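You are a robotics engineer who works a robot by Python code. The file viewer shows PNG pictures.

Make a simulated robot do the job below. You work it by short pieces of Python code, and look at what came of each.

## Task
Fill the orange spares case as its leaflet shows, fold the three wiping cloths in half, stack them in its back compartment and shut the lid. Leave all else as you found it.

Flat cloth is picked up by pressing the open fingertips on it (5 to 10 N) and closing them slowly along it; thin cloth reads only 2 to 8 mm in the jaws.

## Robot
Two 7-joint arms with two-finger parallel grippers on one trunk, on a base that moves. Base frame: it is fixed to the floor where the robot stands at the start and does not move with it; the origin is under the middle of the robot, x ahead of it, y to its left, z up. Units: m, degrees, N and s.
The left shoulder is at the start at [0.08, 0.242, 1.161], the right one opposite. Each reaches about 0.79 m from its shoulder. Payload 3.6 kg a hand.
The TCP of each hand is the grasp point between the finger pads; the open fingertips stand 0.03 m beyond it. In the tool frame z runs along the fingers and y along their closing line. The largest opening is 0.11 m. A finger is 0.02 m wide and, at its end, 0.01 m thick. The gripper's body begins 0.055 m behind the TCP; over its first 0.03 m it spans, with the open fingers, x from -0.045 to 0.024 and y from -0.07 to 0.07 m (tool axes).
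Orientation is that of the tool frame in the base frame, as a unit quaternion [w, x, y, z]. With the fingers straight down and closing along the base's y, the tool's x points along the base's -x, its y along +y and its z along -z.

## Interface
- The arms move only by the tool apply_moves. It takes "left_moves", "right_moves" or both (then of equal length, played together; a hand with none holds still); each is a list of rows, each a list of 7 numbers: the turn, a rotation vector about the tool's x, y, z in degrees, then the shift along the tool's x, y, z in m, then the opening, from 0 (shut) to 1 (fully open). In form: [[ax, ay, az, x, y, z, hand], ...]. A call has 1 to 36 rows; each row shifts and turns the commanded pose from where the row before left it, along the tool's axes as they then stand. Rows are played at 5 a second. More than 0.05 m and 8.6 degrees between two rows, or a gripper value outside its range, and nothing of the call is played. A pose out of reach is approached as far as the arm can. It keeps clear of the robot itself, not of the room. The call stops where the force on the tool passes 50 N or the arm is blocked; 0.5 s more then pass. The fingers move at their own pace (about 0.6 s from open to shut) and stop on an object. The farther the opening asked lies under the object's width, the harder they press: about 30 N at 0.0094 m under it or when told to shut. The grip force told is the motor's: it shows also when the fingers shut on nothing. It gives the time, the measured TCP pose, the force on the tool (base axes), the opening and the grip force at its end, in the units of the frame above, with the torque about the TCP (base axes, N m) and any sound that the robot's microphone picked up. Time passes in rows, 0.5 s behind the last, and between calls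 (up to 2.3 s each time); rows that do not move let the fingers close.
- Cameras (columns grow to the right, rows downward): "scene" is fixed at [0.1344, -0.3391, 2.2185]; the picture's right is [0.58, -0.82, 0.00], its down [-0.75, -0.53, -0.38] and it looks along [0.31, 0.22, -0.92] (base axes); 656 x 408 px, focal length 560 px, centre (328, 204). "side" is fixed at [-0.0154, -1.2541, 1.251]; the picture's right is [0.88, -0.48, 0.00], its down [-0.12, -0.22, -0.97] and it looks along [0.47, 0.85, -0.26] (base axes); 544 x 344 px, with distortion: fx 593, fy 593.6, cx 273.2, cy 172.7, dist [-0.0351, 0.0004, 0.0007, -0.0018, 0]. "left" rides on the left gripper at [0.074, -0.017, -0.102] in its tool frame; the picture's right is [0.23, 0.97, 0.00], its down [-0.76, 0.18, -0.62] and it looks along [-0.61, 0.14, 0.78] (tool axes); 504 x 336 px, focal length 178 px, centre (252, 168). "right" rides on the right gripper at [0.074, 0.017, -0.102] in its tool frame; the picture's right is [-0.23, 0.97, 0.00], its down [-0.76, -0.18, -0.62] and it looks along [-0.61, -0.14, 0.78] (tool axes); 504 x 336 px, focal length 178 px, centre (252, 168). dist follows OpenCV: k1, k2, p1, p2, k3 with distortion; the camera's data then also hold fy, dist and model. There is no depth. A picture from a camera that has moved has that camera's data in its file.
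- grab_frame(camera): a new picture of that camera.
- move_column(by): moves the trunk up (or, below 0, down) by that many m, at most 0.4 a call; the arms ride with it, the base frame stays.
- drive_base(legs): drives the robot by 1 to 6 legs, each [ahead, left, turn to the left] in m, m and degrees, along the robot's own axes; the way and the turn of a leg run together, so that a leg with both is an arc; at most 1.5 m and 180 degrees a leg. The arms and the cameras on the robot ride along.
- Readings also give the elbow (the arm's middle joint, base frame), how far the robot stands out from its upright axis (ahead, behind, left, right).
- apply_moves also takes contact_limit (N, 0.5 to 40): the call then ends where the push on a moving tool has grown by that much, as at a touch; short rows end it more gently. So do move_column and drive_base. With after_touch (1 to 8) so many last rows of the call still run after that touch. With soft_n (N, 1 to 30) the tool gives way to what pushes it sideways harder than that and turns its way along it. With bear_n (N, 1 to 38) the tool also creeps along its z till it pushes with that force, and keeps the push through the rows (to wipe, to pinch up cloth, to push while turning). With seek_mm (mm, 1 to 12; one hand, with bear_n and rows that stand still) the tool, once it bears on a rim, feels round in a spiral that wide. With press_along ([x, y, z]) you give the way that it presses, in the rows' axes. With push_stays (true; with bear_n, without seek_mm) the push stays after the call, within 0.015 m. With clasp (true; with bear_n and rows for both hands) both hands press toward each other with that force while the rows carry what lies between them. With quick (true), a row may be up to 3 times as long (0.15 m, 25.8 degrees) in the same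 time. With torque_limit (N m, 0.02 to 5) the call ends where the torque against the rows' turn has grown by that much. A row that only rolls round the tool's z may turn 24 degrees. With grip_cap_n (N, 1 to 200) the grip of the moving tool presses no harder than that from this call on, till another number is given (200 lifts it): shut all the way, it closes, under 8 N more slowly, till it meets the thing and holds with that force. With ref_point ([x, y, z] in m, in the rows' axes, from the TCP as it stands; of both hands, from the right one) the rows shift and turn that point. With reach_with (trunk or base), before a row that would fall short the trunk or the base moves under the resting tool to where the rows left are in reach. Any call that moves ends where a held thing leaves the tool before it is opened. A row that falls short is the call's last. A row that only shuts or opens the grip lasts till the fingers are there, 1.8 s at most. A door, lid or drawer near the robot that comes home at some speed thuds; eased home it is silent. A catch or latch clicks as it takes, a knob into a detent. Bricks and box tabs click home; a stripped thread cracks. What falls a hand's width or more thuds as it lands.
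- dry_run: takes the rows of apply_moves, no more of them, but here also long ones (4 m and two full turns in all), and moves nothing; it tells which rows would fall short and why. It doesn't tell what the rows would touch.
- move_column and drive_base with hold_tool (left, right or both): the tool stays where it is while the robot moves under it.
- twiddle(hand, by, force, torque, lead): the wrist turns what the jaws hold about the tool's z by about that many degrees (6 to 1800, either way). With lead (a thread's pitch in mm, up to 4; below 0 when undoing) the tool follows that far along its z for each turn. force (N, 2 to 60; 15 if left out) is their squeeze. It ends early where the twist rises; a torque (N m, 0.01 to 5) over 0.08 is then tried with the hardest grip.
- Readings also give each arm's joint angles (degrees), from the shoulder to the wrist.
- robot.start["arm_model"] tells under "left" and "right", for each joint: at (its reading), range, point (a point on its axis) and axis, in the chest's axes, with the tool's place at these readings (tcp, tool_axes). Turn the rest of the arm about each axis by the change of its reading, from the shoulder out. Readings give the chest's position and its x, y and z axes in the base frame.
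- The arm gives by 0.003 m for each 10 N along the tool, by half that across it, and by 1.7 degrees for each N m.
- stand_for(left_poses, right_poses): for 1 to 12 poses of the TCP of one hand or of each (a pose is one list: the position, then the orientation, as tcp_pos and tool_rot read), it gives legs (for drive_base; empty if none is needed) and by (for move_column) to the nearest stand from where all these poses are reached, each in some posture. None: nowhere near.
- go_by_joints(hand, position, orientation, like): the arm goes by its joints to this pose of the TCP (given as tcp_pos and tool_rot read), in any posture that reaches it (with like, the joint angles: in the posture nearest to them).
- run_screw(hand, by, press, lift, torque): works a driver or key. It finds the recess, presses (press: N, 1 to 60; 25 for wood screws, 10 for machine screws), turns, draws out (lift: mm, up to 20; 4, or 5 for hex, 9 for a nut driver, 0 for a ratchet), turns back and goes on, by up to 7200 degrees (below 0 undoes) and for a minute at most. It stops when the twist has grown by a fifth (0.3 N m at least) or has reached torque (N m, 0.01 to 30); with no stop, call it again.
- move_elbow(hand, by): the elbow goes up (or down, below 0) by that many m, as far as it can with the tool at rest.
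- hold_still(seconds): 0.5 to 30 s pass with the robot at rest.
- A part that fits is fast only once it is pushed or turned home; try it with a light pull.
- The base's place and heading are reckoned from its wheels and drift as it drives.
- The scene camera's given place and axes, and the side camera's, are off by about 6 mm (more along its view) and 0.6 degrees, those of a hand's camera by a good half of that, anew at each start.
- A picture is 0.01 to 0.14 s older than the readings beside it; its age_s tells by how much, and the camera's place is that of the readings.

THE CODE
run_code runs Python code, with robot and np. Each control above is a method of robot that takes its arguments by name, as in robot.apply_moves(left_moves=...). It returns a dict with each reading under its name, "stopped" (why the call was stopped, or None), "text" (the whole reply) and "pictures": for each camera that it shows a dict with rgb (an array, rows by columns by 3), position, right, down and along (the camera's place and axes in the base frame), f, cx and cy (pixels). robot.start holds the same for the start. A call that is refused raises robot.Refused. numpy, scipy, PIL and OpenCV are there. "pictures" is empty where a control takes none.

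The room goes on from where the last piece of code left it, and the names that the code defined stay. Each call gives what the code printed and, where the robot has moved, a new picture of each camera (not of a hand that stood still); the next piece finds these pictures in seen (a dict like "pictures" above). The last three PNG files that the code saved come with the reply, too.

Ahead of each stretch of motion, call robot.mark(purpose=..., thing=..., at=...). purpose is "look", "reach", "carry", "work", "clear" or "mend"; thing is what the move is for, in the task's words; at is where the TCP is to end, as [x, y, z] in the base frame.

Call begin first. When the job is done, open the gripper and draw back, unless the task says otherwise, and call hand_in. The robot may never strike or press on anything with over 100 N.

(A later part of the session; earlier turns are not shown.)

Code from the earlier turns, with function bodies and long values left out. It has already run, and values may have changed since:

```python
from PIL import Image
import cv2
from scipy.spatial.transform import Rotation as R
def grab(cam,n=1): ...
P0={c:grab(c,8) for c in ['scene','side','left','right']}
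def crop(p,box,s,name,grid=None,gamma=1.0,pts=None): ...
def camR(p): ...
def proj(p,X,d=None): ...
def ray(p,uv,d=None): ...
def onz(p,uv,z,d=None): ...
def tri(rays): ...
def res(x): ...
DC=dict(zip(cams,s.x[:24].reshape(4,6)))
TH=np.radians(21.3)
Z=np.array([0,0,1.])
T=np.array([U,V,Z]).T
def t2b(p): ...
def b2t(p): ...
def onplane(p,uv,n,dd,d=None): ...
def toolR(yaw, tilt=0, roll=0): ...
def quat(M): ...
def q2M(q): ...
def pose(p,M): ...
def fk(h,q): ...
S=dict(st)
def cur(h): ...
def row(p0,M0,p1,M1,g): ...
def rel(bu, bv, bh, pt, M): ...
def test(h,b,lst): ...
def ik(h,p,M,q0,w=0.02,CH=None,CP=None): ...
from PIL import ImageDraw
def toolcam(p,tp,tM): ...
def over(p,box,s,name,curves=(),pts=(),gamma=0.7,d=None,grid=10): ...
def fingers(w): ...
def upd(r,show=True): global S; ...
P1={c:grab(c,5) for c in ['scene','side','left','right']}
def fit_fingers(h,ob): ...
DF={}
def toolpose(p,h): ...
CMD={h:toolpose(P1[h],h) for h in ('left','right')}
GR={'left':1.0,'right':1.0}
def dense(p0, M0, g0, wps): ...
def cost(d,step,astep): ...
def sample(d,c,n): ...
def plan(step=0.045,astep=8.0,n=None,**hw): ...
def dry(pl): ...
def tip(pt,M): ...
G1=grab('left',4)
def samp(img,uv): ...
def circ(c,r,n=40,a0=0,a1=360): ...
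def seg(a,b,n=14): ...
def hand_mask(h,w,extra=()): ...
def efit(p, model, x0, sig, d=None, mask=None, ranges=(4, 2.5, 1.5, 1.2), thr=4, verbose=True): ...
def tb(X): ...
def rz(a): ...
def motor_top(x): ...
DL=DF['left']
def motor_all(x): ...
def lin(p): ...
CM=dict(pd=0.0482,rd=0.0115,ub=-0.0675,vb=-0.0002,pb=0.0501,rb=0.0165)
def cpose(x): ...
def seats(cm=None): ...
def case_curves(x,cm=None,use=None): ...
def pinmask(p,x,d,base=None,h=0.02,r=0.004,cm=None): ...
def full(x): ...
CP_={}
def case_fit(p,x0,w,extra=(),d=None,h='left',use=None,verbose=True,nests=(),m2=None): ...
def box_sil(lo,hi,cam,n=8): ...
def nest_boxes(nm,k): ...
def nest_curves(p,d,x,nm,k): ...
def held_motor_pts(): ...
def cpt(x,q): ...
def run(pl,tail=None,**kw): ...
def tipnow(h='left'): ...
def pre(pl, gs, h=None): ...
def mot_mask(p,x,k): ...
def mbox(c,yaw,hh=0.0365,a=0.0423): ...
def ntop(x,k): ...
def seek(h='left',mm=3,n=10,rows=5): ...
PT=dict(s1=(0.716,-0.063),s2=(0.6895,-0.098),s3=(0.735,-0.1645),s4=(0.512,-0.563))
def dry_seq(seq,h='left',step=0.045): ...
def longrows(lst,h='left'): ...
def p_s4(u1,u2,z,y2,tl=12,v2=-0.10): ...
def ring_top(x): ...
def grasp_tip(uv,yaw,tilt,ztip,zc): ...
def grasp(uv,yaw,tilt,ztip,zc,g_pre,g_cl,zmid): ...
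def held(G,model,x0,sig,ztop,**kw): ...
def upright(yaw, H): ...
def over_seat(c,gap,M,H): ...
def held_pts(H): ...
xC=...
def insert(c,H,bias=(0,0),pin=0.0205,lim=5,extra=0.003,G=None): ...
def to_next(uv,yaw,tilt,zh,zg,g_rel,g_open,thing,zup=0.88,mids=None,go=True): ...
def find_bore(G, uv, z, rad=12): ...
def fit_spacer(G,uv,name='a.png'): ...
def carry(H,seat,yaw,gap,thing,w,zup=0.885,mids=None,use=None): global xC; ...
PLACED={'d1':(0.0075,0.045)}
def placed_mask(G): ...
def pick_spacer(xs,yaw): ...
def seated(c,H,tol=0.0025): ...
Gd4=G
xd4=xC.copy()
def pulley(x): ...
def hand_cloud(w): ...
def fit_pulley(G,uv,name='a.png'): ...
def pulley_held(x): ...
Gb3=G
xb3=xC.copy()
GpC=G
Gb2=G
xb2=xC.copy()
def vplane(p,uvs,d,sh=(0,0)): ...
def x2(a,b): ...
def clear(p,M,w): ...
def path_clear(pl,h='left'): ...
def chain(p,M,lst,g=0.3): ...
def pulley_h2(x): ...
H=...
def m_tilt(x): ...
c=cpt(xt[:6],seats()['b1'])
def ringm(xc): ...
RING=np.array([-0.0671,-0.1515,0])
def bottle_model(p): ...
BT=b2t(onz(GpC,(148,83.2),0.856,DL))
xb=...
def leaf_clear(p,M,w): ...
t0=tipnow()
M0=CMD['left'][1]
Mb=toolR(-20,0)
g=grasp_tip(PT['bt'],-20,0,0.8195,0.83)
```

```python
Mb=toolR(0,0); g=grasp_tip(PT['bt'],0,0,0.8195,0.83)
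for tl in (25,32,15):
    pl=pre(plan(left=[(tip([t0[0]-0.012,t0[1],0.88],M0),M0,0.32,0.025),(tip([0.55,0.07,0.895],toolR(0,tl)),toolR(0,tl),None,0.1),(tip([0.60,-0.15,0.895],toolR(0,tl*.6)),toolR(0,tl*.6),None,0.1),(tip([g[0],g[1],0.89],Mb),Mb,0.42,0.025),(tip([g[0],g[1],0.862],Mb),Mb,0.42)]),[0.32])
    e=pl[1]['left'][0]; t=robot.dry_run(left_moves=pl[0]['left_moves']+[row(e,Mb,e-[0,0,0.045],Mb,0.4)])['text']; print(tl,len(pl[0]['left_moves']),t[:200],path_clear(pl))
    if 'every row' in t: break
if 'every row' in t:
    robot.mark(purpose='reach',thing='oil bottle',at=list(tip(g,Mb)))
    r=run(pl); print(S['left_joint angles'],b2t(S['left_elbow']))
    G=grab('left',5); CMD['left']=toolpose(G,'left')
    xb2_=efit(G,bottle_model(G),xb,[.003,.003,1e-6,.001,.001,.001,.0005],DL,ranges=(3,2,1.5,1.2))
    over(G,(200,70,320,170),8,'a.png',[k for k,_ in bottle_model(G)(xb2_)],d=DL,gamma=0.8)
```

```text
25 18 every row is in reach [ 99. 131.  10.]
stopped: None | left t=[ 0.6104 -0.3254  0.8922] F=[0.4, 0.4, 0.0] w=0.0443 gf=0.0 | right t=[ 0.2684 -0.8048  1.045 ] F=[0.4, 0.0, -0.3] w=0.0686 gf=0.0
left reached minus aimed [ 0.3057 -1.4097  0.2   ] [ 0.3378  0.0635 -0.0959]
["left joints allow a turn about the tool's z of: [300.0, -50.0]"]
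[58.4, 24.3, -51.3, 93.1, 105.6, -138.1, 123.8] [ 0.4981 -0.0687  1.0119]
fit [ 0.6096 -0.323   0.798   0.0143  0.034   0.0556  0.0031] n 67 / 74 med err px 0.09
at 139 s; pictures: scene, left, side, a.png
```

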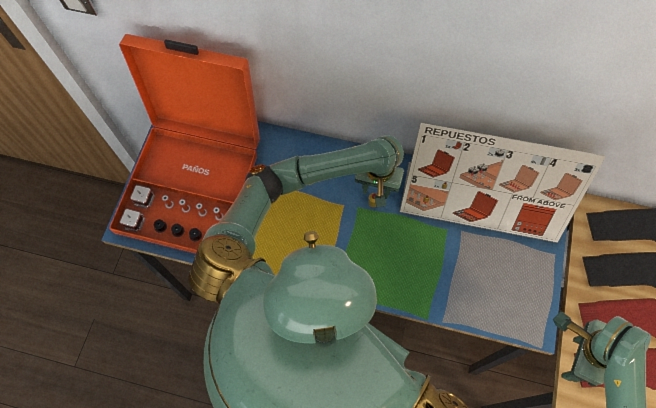

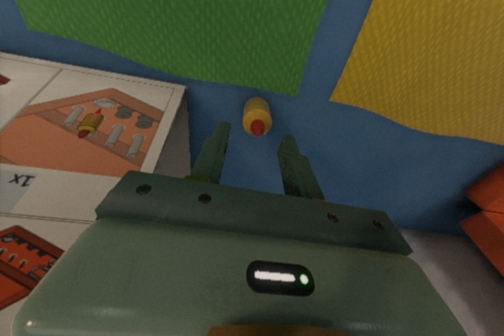

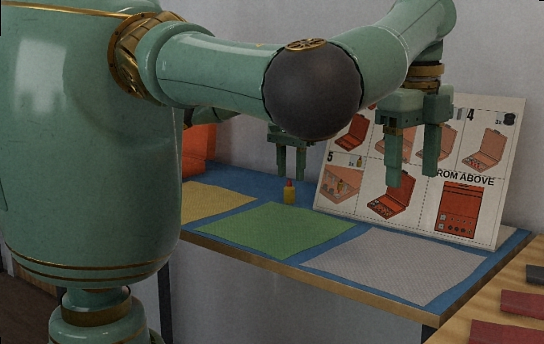

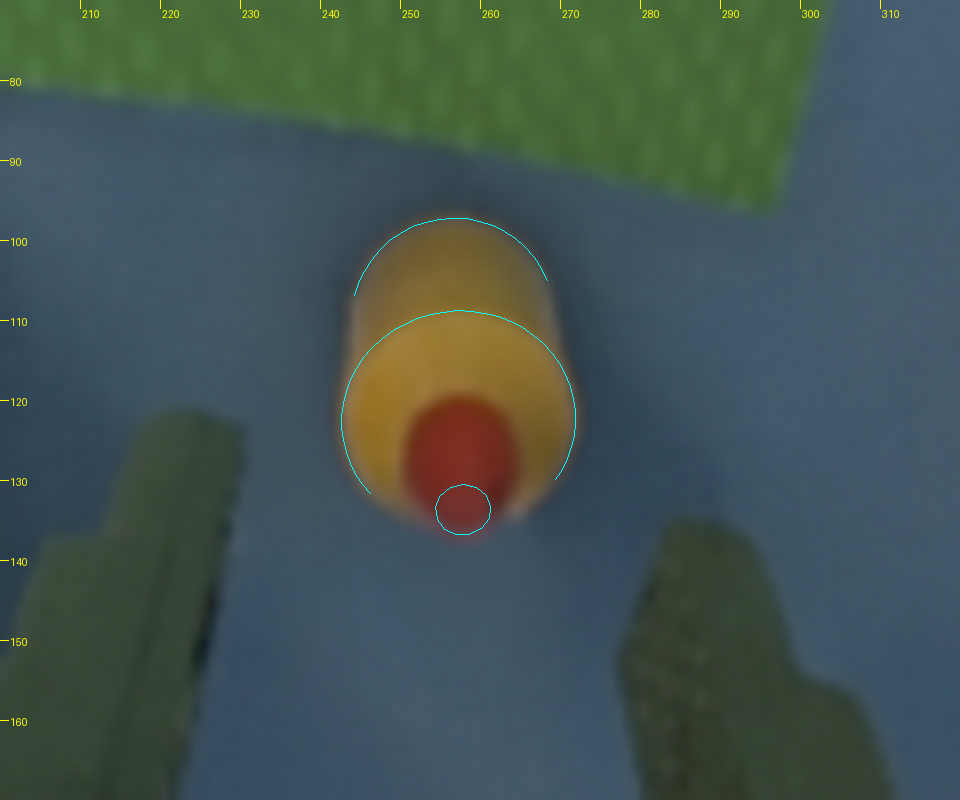

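```python
r=grasp(xb2_[:2]+[0.0,0.0003],0,0,0.8200,0.83,0.36,0.205,0.848)
assert 0.025<S['left_grip_width']<0.030
G=grab('left',6); CMD['left']=toolpose(G,'left'); tp,tM=CMD['left']
def bottle_held(x):
    u,v,z0,r_,h1,h2,rt=x
    return [(tb(circ([u,v,z0+h1],r_,24,115,245)),0),(tb(circ([u,v,z0],r_,24,115,245)),0),(tb(circ([u,v,z0+h2],rt,14)),0)]
xh=efit(G,bottle_held,xb2_,[.003,.003,1e-6,.0002,.0003,.0003,.0005],DL,ranges=(3,2,1.5,1.2))
over(G,(200,80,320,190),7,'a.png',[k for k,_ in bottle_held(xh)],d=DL,gamma=0.8)
H=dict(top=tM.T@(t2b([xh[0],xh[1],0.798+0.034])-tp),up=tM.T@Z,len=0.034,r=0.0142); print(H)
G,c=carry(H,RING,0,0.023,'oil bottle into its ring',0.028,zup=0.895,mids=[[(tip([0.54,-0.05,0.897],Mb),None,None,0.1)],[]])
```

```text
3 rows: every row is in reach
stopped: None | left t=[ 0.6088 -0.3228  0.8506] F=[-0.1, -0.1, -0.3] w=0.0268 gf=14.1 | right t=[ 0.2684 -0.8049  1.0449] F=[0.5, 0.2, -0.2] w=0.0686 gf=0.1
left reached minus aimed [-0.7555  0.5742  0.6   ] [-0.1126 -0.0212 -0.0959]
["left joints allow a turn about the tool's z of: [290.0, -50.0]"]
fit [ 0.6102 -0.3226  0.798   0.0143  0.0343  0.0557  0.003 ] n 59 / 62 med err px 0.16
{'top': array([-0.0009,  0.0003,  0.0177]), 'up': array([-0.    , -0.0033, -1.    ]), 'len': 0.034, 'r': 0.0142}
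14 left hand would fall short: row 12 (row 12: joint 4 at its end (1 is at the shoulder); short by 0.045 m and 0.0 degrees; another posture of the arm reaches the last pose; with reach_with the robot loo
14 left hand would fall short: row 9, 10, 11, 12 (row 9: joint 4 at its end (1 is at the shoulder); short by 0.016 m and 0.0 degrees; another posture of the arm reaches the last pose; with reach_with the
at 141 s; pictures: scene, left, side, a.png
```

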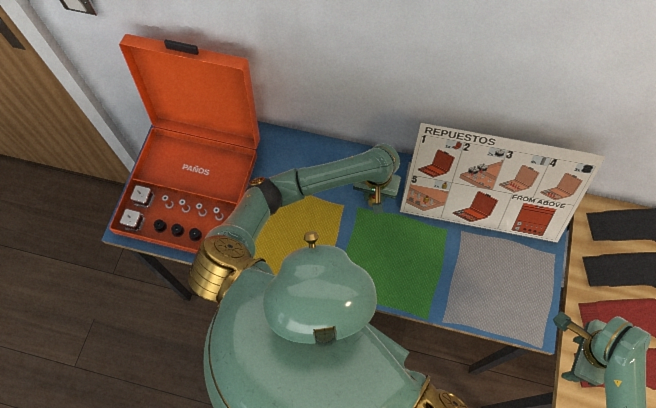

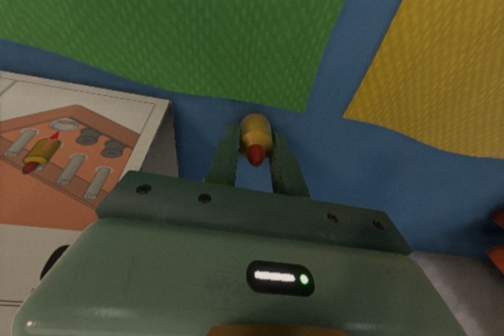

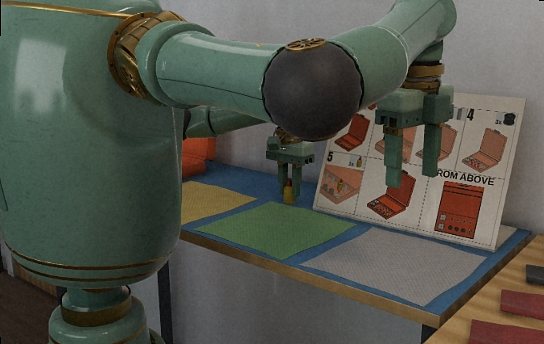

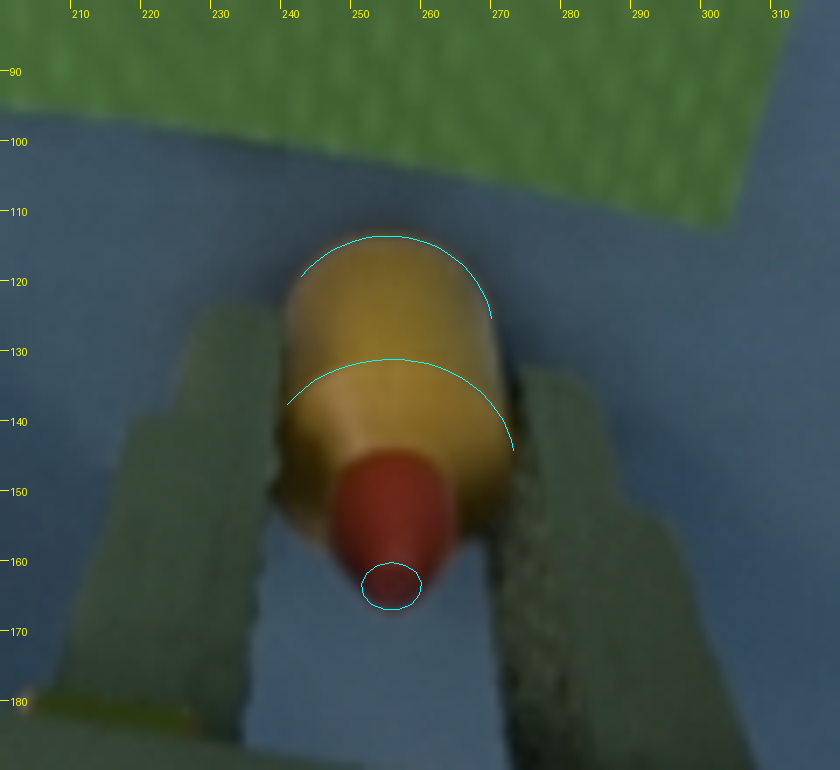

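```python
G,c=carry(H,RING,0,0.023,'oil bottle into its ring',0.028,zup=0.869,mids=[[(tip([0.47,-0.03,0.870],Mb),None,None,0.08)],[(tip([0.50,-0.02,0.870],Mb),None,None,0.08)],[]])
```

```text
13 left hand would fall short: row 11 (row 11: joint 4 at its end (1 is at the shoulder); short by 0.043 m and 0.0 degrees; another posture of the arm reaches the last pose; with reach_with the robot loo
13 every row is in reach
stopped: None | left t=[0.3983 0.0636 0.8788] F=[0.1, 0.1, -0.5] w=0.0268 gf=13.9 | right t=[ 0.2683 -0.8046  1.045 ] F=[0.2, -0.1, -0.1] w=0.0686 gf=0.1
left reached minus aimed [-0.8157 -0.0273  2.0503] [0.0413 0.1599 0.0165]
["left joints allow a turn about the tool's z of: [360.0, -100.0]"]
[17.8, 120.9, -70.5, 143.0, 66.3, -36.5, 78.9] [0.3283 0.1842 1.3229]
fit [ 0.4664  0.2155  0.8026  0.0521  0.0183 -0.4971] n 24 / 336 med err px 0.08
[0.3994 0.0637 0.8601] [0.3993 0.0637 0.8261] [0.3995 0.0639 0.802 ]
at 144 s; pictures: scene, left, side, b.png
```

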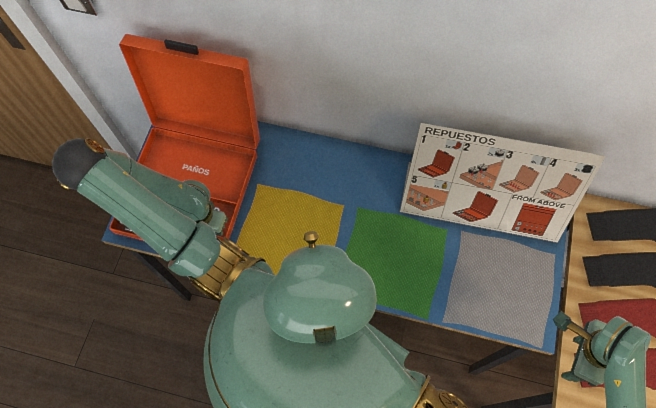

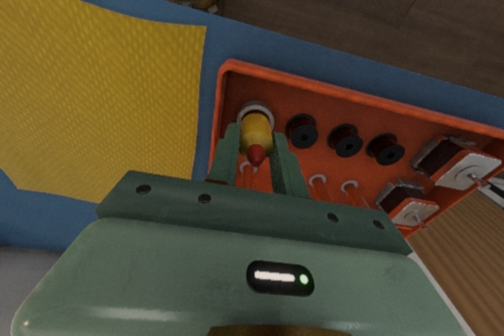

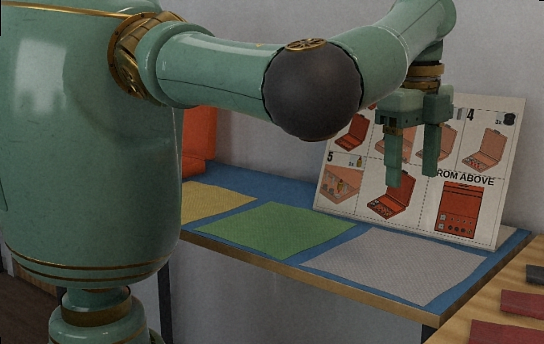

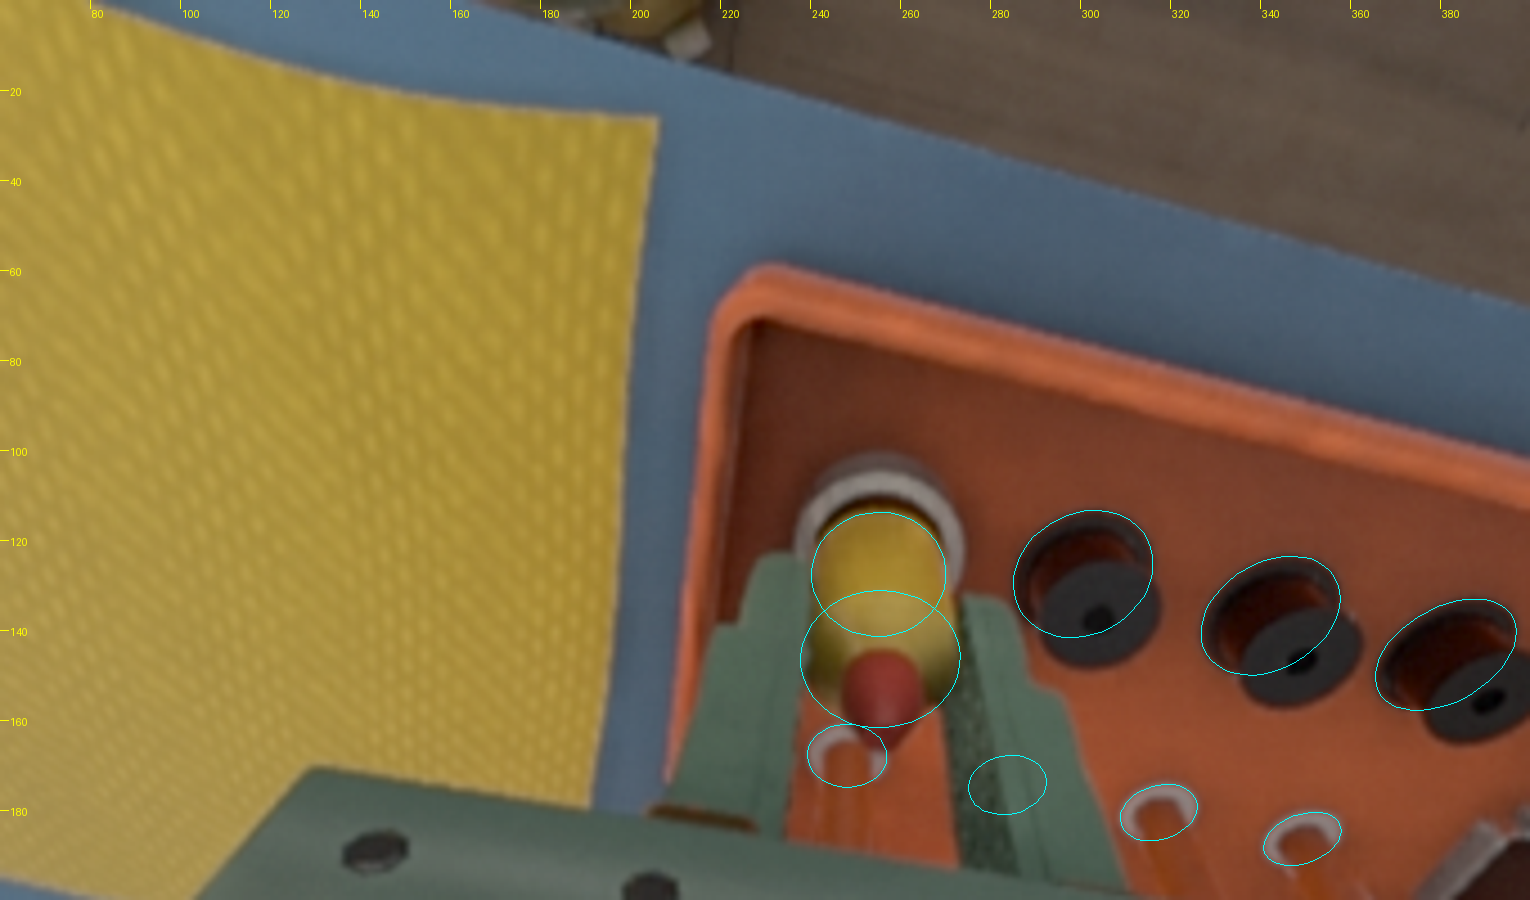

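```python
def m_ring(x):
    o,Rc=cpose(x); s=seats(); cs=[]
    for n in ('d1','d2'): cs.append((tb(circ(s[n],CM['rd'],20,100,260)@Rc.T+o),1))
    for n in ('b1','b2','b3'): cs.append((tb(circ(s[n],CM['rb'],24,130,290)@Rc.T+o),0))
    cs+=[(tb(circ(RING+[0,0,.014],.0186,40,90,270)@Rc.T+o),1),(tb(circ(RING+[0,0,.014],.015,20,145,215)@Rc.T+o),-1)]
    return cs
xr=efit(G,m_ring,xC,[.003,.003,.003,.5,.3,.3],DL,ranges=(1.5,1.2,1.0))
c=cpt(xr,RING); tp,tM=CMD['left']; print(c,b2t(tp+tM@(H['top']-H['up']*H['len'])))
G=insert(c,H,bias=(0.0,0.0),pin=0.015,lim=4.5)
print(seated(c,H))
```

```text
fit [ 0.4662  0.2151  0.8026  0.0267 -0.2729 -0.0817] n 172 / 172 med err px 0.10
[0.3991 0.0636 0.8032] [0.3993 0.0637 0.8261]
stopped: stopped in row 8 (left hand): the force on the tool changed by as much as was asked; the commanded pose now lies on the row's line, as far along as the tool got | left t=[0.3983 0.0628 0.8562] F=[0.2, 0.5, 2.0] w=0.0268 gf=14.0 | right t=[ 0.2682 -0.8048  1.0449] F=[0.4, 0.1, 0.0] w=0.0686 gf=0.1
["left joints allow a turn about the tool's z of: [360.0, -90.0]", "stopped in row 8 (left hand): the force on the tool changed by as much as was asked; the commanded pose now lies on the row's line, as far along as the tool got"]
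bottom minus seat (mm) [ 0.1968 -0.1957  0.011 ] torque [0.0275 0.043  0.01  ]
True
at 146 s; pictures: scene, left, side, a.png
```

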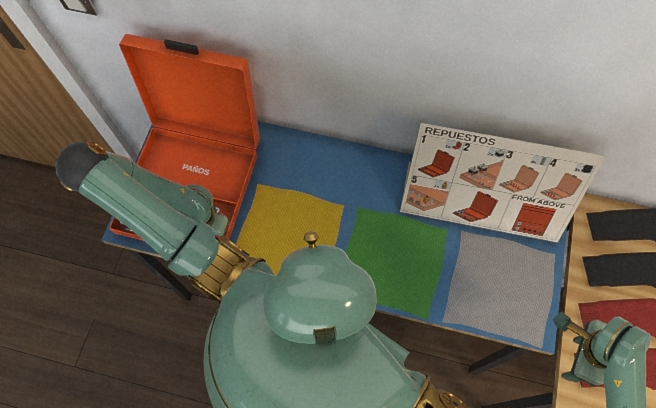

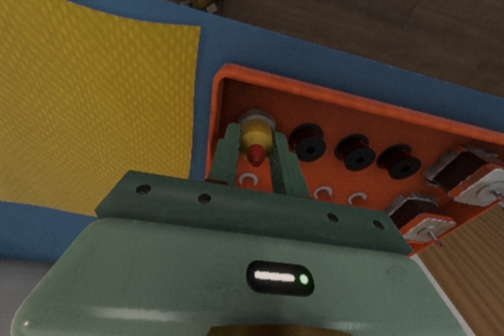

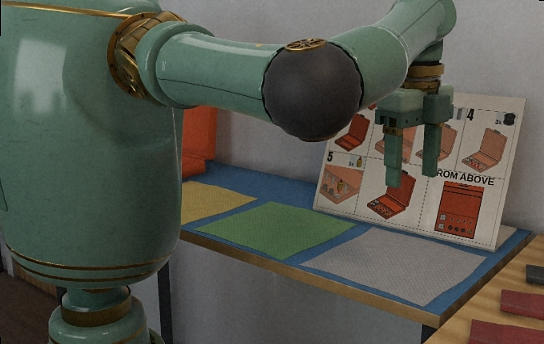

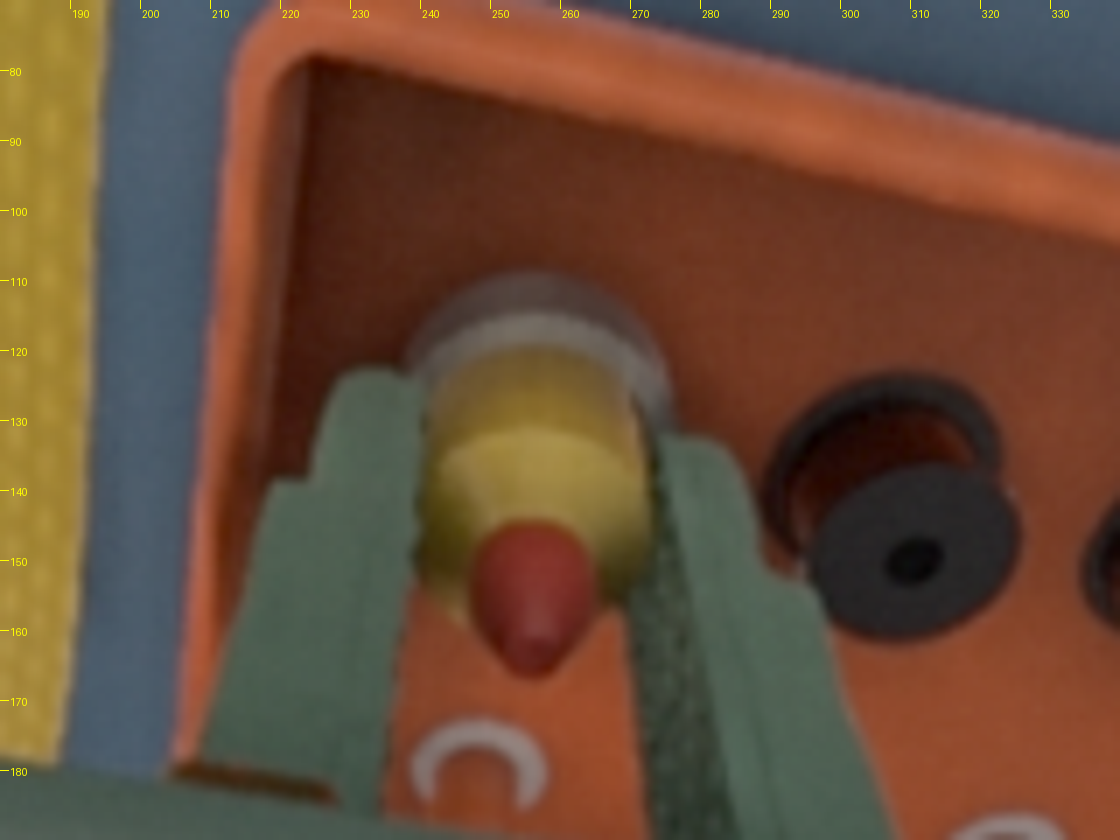

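```python
for z in (0.1,0.25):
    print(z,[onz(P0['right'],uv,z,DF['right'])[:2] for uv in [(174,3),(185,22),(200,30),(215,32),(240,28),(265,18),(282,5)]])
print('legs',b2t(onz(P1['scene'],(189,299),0,DC['scene'])),b2t(onz(P0['scene'],(472,369),0,DC['scene'])),b2t(onz(P1['right'],(168,81),0,DF['right'])),b2t(onz(P1['right'],(190,94),0,DF['right'])))
Gr=grab('right',3)
print('neighbour corner',b2t(onz(Gr,(222,122),0.80,DF['right'])),'leg',b2t(onz(Gr,(248,58),0,DF['right'])))
crop(Gr,(120,0,400,200),4,'a.png',grid=20,gamma=0.7)
crop(P0['right'],(150,0,310,50),8,'b.png',grid=20,gamma=0.7)
crop(grab('side',2),(0,200,300,344),4,'c.png',grid=20,gamma=0.6)
print(S['stands out'],S['robot x, y, heading'])
```

```text
0.1 [array([ 0.0567, -0.2796]), array([ 0.1258, -0.2618]), array([ 0.1679, -0.2067]), array([ 0.1903, -0.1414]), array([ 0.2022, -0.0238]), array([0.1931, 0.0949]), array([0.1671, 0.1744])]
0.25 [array([ 0.0793, -0.2342]), array([ 0.1385, -0.219 ]), array([ 0.1745, -0.1719]), array([ 0.1938, -0.1159]), array([ 0.2039, -0.0152]), array([0.1961, 0.0864]), array([0.1738, 0.1545])]
legs [0.3499 0.3282 0.    ] [ 0.3603 -0.8109  0.    ] [ 0.2202 -0.8834  0.    ] [ 0.3453 -0.8296  0.    ]
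neighbour corner [ 0.1777 -0.856   0.8   ] leg [ 0.2205 -0.8631  0.    ]
[0.42, 0.31, 0.6, 0.62] [0.1815, -0.2321, 0.2]
at 146 s; pictures: a.png, b.png, c.png
```

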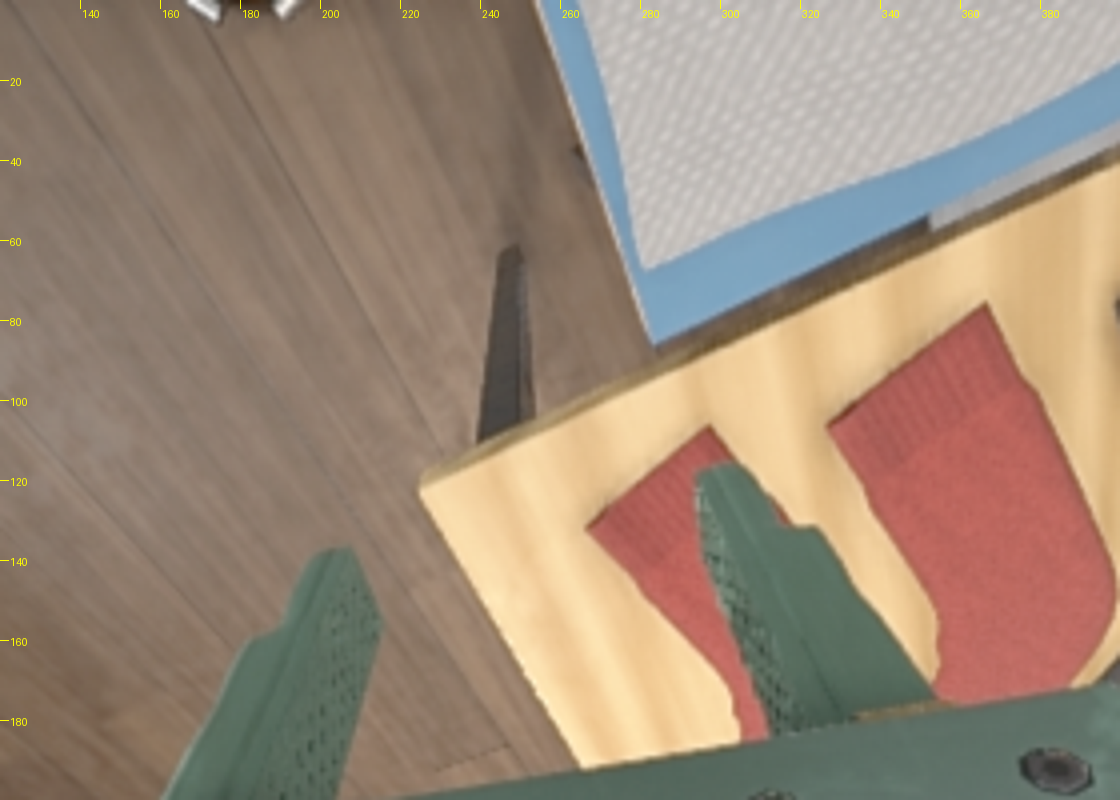

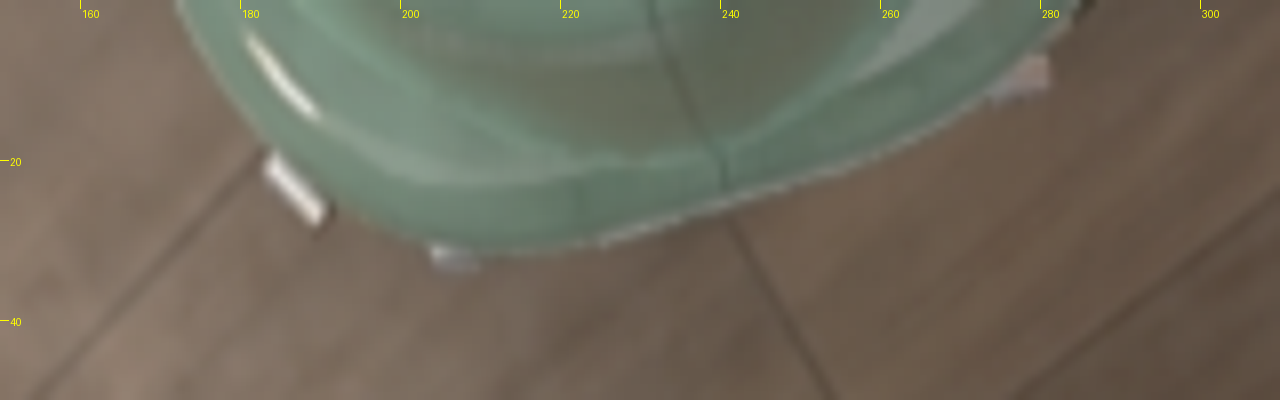

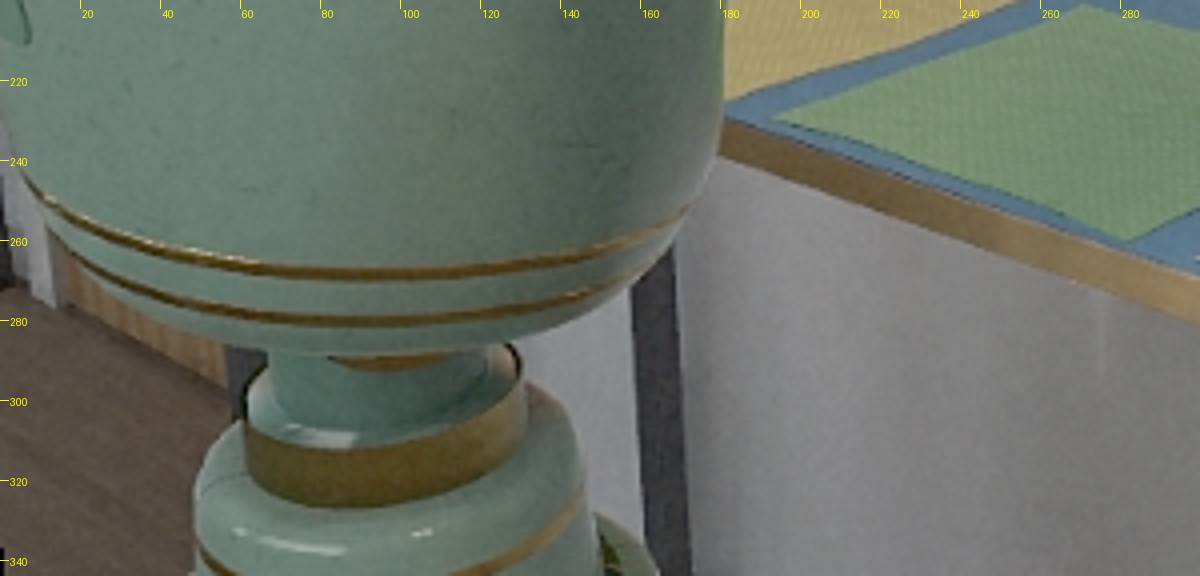

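```python
def robotpose():
    x,y,hd=S['robot x, y, heading']; return np.array([x,y,0]),rz(hd)
def fut(ub,vb):
    o,Rr=robotpose()
    def f(pt,M):
        Mm=Rr@T.T@M; return o+Rr@(np.array(pt)-[ub,vb,0])-0.03*Mm[:,2],Mm
    return f
def clothR(tilt=0,yaw=-90,turn=0):
    return T@rz(turn)@R.from_euler('y',-tilt,degrees=True).as_matrix()@T.T@toolR(yaw)
def both(lst):
    out={}
    for h,k in (('left',0),('right',1)):
        p,M=END[h]; rows=[]
        for it in lst: rows.append(row(p,M,*it[k],0.4)); p,M=it[k]
        out[h+'_moves']=rows
    return out
UB=0.06; F=fut(UB,-0.255); F2=fut(UB,0.03)
CMD['right']=toolpose(Gr,'right'); t0=tipnow(); M0=CMD['left'][1]; GR['left']=0.31
hl=F((0.458,-0.302,0.86),clothR()); hr=F((0.458,-0.512,0.86),clothR())
for tl,um in ((25,0.58),(12,0.56),(0,0.56),(35,0.6)):
    pl=pre(plan(left=[(tip([t0[0]+0.002,t0[1],0.871],M0),M0,0.31,0.015),(tip([um-0.06,-0.01,0.885],toolR(-10,tl)),toolR(-10,tl),None,0.08),(tip([um,-0.25,0.885],toolR(-55,tl/2)),toolR(-55,tl/2),None,0.1),(*hl,0.45)],
            right=[(t2b([0.38,-0.76,0.98]),None,None,0.1),(*hr,0.45)]),[0.31],'left')
    END={h:pl[1][h][:2] for h in pl[1]}
    seq=[[F((0.458,v,z),clothR()) for v in (-0.302,-0.512)] for z in (0.80,0.96)]+[[F2((u,v,z),clothR(t_)) for v in (0.287,0.077)] for u,z,t_ in ((0.62,0.96,20),(0.65,0.91,20),(0.545,0.812,20),(0.53,0.9,20))]
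    o=both(seq)
    print(tl,len(pl[0]['left_moves']),robot.dry_run(**pl[0])['text'][:250],'||',robot.dry_run(**{k:pl[0][k]+o[k] for k in o})['text'][:400])
```

```text
25 20 left hand would fall short: row 3, 4, 5, 6 (row 3: joint 4 at its end (1 is at the shoulder); short by 0.022 m and 3.0 degrees; another posture of the arm reaches the last pose; with reach_with the robot looks for a place from which the rows are in r || left hand would fall short: row 3, 4, 5, 6, 7, 8, 9 (row 3: joint 4 at its end (1 is at the shoulder); short by 0.022 m and 3.0 degrees; another posture of the arm reaches the last pose; with reach_with the robot looks for a place from which the rows are in reach)
12 19 left hand would fall short: row 3 (row 3: joint 4 at its end (1 is at the shoulder); short by 0.021 m and 2.0 degrees; another posture of the arm reaches the last pose; with reach_with the robot looks for a place from which the rows are in reach) || left hand would fall short: row 3, 4, 5, 6 (row 3: joint 4 at its end (1 is at the shoulder); short by 0.021 m and 2.0 degrees; another posture of the arm reaches the last pose; with reach_with the robot looks for a place from which the rows are in reach)
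0 19 left hand would fall short: row 13, 14, 15, 16, 17, 18, 19 (row 13: joint 1, 2 at its end (1 is at the shoulder); short by 0.027 m and 6.0 degrees; another posture of the arm reaches the last pose; with reach_with the robot looks for a place from whi || left hand would fall short: row 13, 14, 15, 16, 17, 18, 19, 20, 21, 22 (row 13: joint 1, 2 at its end (1 is at the shoulder); short by 0.027 m and 6.0 degrees; another posture of the arm reaches the last pose; with reach_with the robot looks for a place from which the rows are in reach)
35 22 left hand would fall short: row 3, 4, 6, 7 (row 3: joint 4 at its end (1 is at the shoulder); short by 0.018 m and 2.0 degrees; another posture of the arm reaches the last pose; with reach_with the robot looks for a place from which the rows are in r || left hand would fall short: row 3, 4, 5, 6, 7, 8, 9, 10, 11 (row 3: joint 4 at its end (1 is at the shoulder); short by 0.018 m and 2.0 degrees; another posture of the arm reaches the last pose; with reach_with the robot looks for a place from which the rows are in reach)
at 146 s; pictures: scene, side
```

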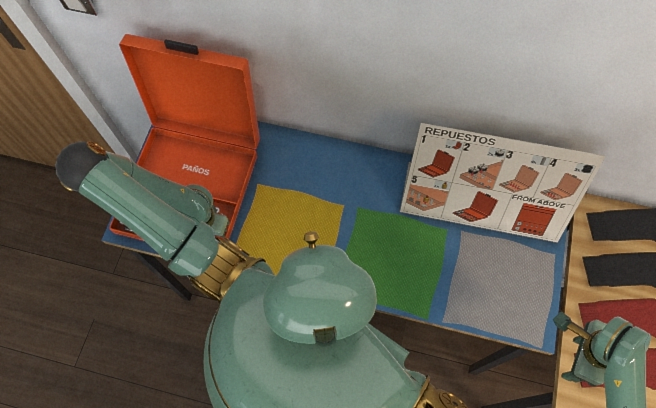

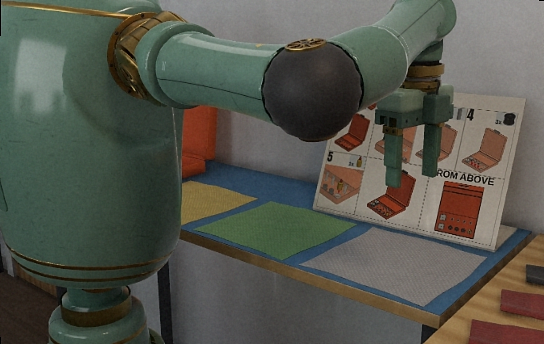

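```python
for tl,um in ((12,0.56),(20,0.58),(28,0.6)):
    pl=pre(plan(left=[(tip([t0[0]+0.002,t0[1],0.868],M0),M0,0.31,0.015),(tip([0.47,0.045,0.873],M0),toolR(-3,0),None,0.03),(tip([um,-0.06,0.88],toolR(-20,tl)),toolR(-20,tl),None,0.08),(tip([um-0.02,-0.27,0.88],toolR(-60,tl/2)),toolR(-60,tl/2),None,0.1),(*hl,0.45)],
            right=[(t2b([0.38,-0.76,0.98]),None,None,0.1),(*hr,0.45)]),[0.31],'left')
    END={h:pl[1][h][:2] for h in pl[1]}
    o=both(seq); t1=robot.dry_run(**pl[0])['text']; t2=robot.dry_run(**{k:pl[0][k]+o[k] for k in o})['text']
    print(tl,len(pl[0]['left_moves']),t1[:250],'||',t2[:400])
    if 'every' in t1 and 'every' in t2: break
```

```text
12 20 every row is in reach || every row is in reach
at 146 s; pictures: scene, side
```

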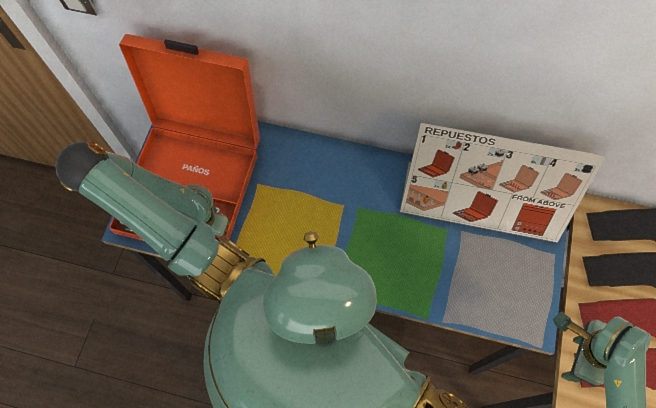

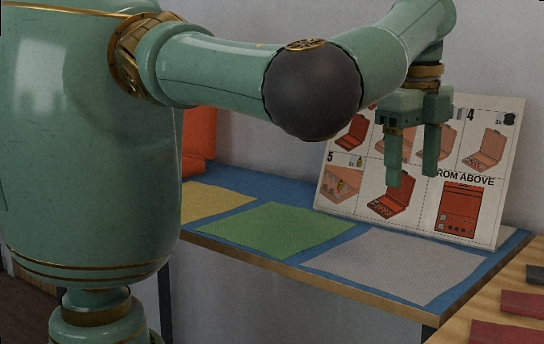

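```python
robot.mark(purpose='reach',thing='green cloth',at=list(tip([0.458,-0.302,0.80],clothR())))
r=run(pl); print(S['left_joint angles'],b2t(S['left_elbow']),S['right_joint angles'],b2t(S['right_elbow']))
def leg_to(ub,vb,hd=0.0):
    x,y,h0=S['robot x, y, heading']; d=t2b([ub,vb,0])-[x,y,0]; turn=np.degrees(TH)+hd-h0
    a=rz(h0+turn/2).T@d; return [float(a[0]),float(a[1]),float(turn)]
if r['stopped'] is None:
    lg=leg_to(UB,-0.255); print(lg)
    r=upd(robot.drive_base(legs=[lg])); x,y,hd=S['robot x, y, heading']; print(b2t([x,y,0]),hd-np.degrees(TH),S['stands out'])
```

```text
stopped: None | left t=[ 0.4391 -0.47    0.8898] F=[-0.1, 0.3, -0.3] w=0.049 gf=0.1 | right t=[ 0.364  -0.6661  0.8899] F=[-0.1, 0.0, -0.2] w=0.0506 gf=0.1
left reached minus aimed [-0.1216 -0.6927 -0.2   ] [ 0.2431 -0.0806  0.2049]
right reached minus aimed [ 0.4062 -0.8999 -0.1   ] [0.0806 0.2433 0.2862]
["left joints allow a turn about the tool's z of: [220.0, -140.0]", "right joints allow a turn about the tool's z of: [250.0, -120.0]"]
[61.2, 1.6, -69.5, 95.1, 105.9, -139.5, 44.0] [ 0.4702 -0.193   1.0058] [55.5, 56.2, -60.1, 121.5, -152.0, 117.1, -71.6] [ 0.1181 -0.8175  1.0649]
[-0.029347943786884056, 0.022177107127436063, 21.1]
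stopped: None | left t=[ 0.4581 -0.3013  0.8898] F=[0.2, 0.1, -0.5] w=0.049 gf=0.1 | right t=[ 0.4594 -0.5109  0.8892] F=[0.6, 0.2, -0.1] w=0.0506 gf=0.0
[ 0.062  -0.2563  0.    ] 0.1999999999999993 [0.46, 0.31, 0.3, 0.56]
at 153 s; pictures: scene, right, left, side
```

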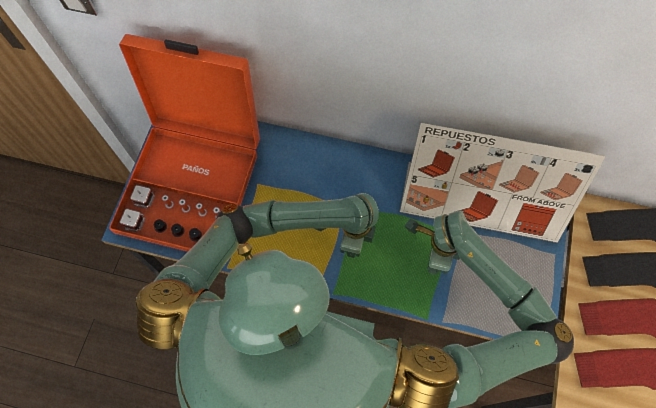

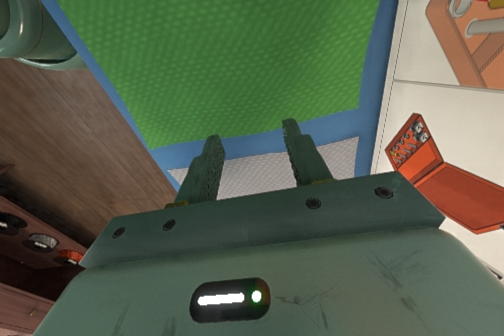

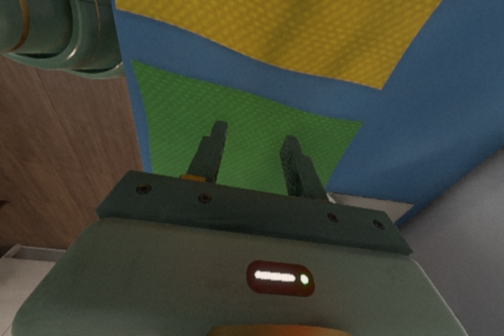

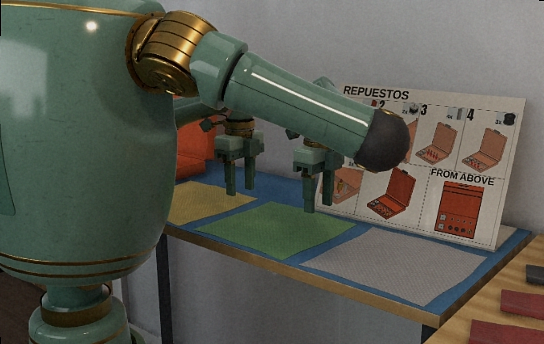

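```python
def ortho(p,d,box,z,s=2500,name=None,pts=(),gamma=0.8):
    u0,u1,v0,v1=box; W=int((v1-v0)*s); Hh=int((u1-u0)*s)
    vv,uu=np.meshgrid(v1-(np.arange(W)+.5)/s,u1-(np.arange(Hh)+.5)/s)
    X=tb(np.stack([uu.ravel(),vv.ravel(),np.full(uu.size,z)],1)); q=proj(p,X,d)
    front=((X-p['position'])@p['along'])>0.005
    im=cv2.remap(p['rgb'],(q[:,0]-.5).reshape(Hh,W).astype(np.float32),(q[:,1]-.5).reshape(Hh,W).astype(np.float32),cv2.INTER_CUBIC); im[~front.reshape(Hh,W)]=0
    I=Image.fromarray((255*(im/255.)**gamma).astype(np.uint8)); dr=ImageDraw.Draw(I)
    for u in np.arange(np.ceil(u0/0.05)*0.05,u1,0.05): y=(u1-u)*s; dr.line([(0,y),(12,y)],fill=(255,255,0)); dr.text((14,y-5),'%.2f'%u,fill=(255,255,0))
    for v in np.arange(np.ceil(v0/0.05)*0.05,v1,0.05): x=(v1-v)*s; dr.line([(x,0),(x,12)],fill=(255,255,0)); dr.text((x-12,14),'%.2f'%v,fill=(255,255,0))
    for q in pts: x,y=(v1-q[1])*s,(u1-q[0])*s; dr.line([(x-6,y),(x+6,y)],fill=(255,0,255),width=2); dr.line([(x,y-6),(x,y+6)],fill=(255,0,255),width=2)
    if name: I.save(name)
    return I
def pair(a,b,name):
    I=Image.new('RGB',(a.width+b.width+10,max(a.height,b.height))); I.paste(a,(0,0)); I.paste(b,(a.width+10,0)); I.save(name)
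def look2(n=3):
    GL=grab('left',n); GRt=grab('right',n); CMD['left']=toolpose(GL,'left'); CMD['right']=toolpose(GRt,'right'); return GL,GRt
DR=DF['right']
GL,GRt=look2()
box=(0.30,0.62,-0.56,-0.25)
pair(ortho(GL,DL,box,0.7995,pts=[tipnow('left')]),ortho(GRt,DR,box,0.7995,pts=[tipnow('right')]),'a.png')
print([b2t(onz(GL,uv,0.7995,DL)) for uv in [(131,60),(362,122)]],[b2t(onz(GRt,uv,0.7995,DR)) for uv in [(147,149.5),(359,108)]])
crop(grab('scene',3),(100,150,270,260),7,'b.png',grid=10,gamma=0.8)
```

```text
[array([ 0.3335, -0.2789,  0.7995]), array([ 0.5812, -0.2832,  0.7995])] [array([ 0.3191, -0.5296,  0.7995]), array([ 0.5709, -0.5323,  0.7995])]
at 153 s; pictures: a.png, b.png
```

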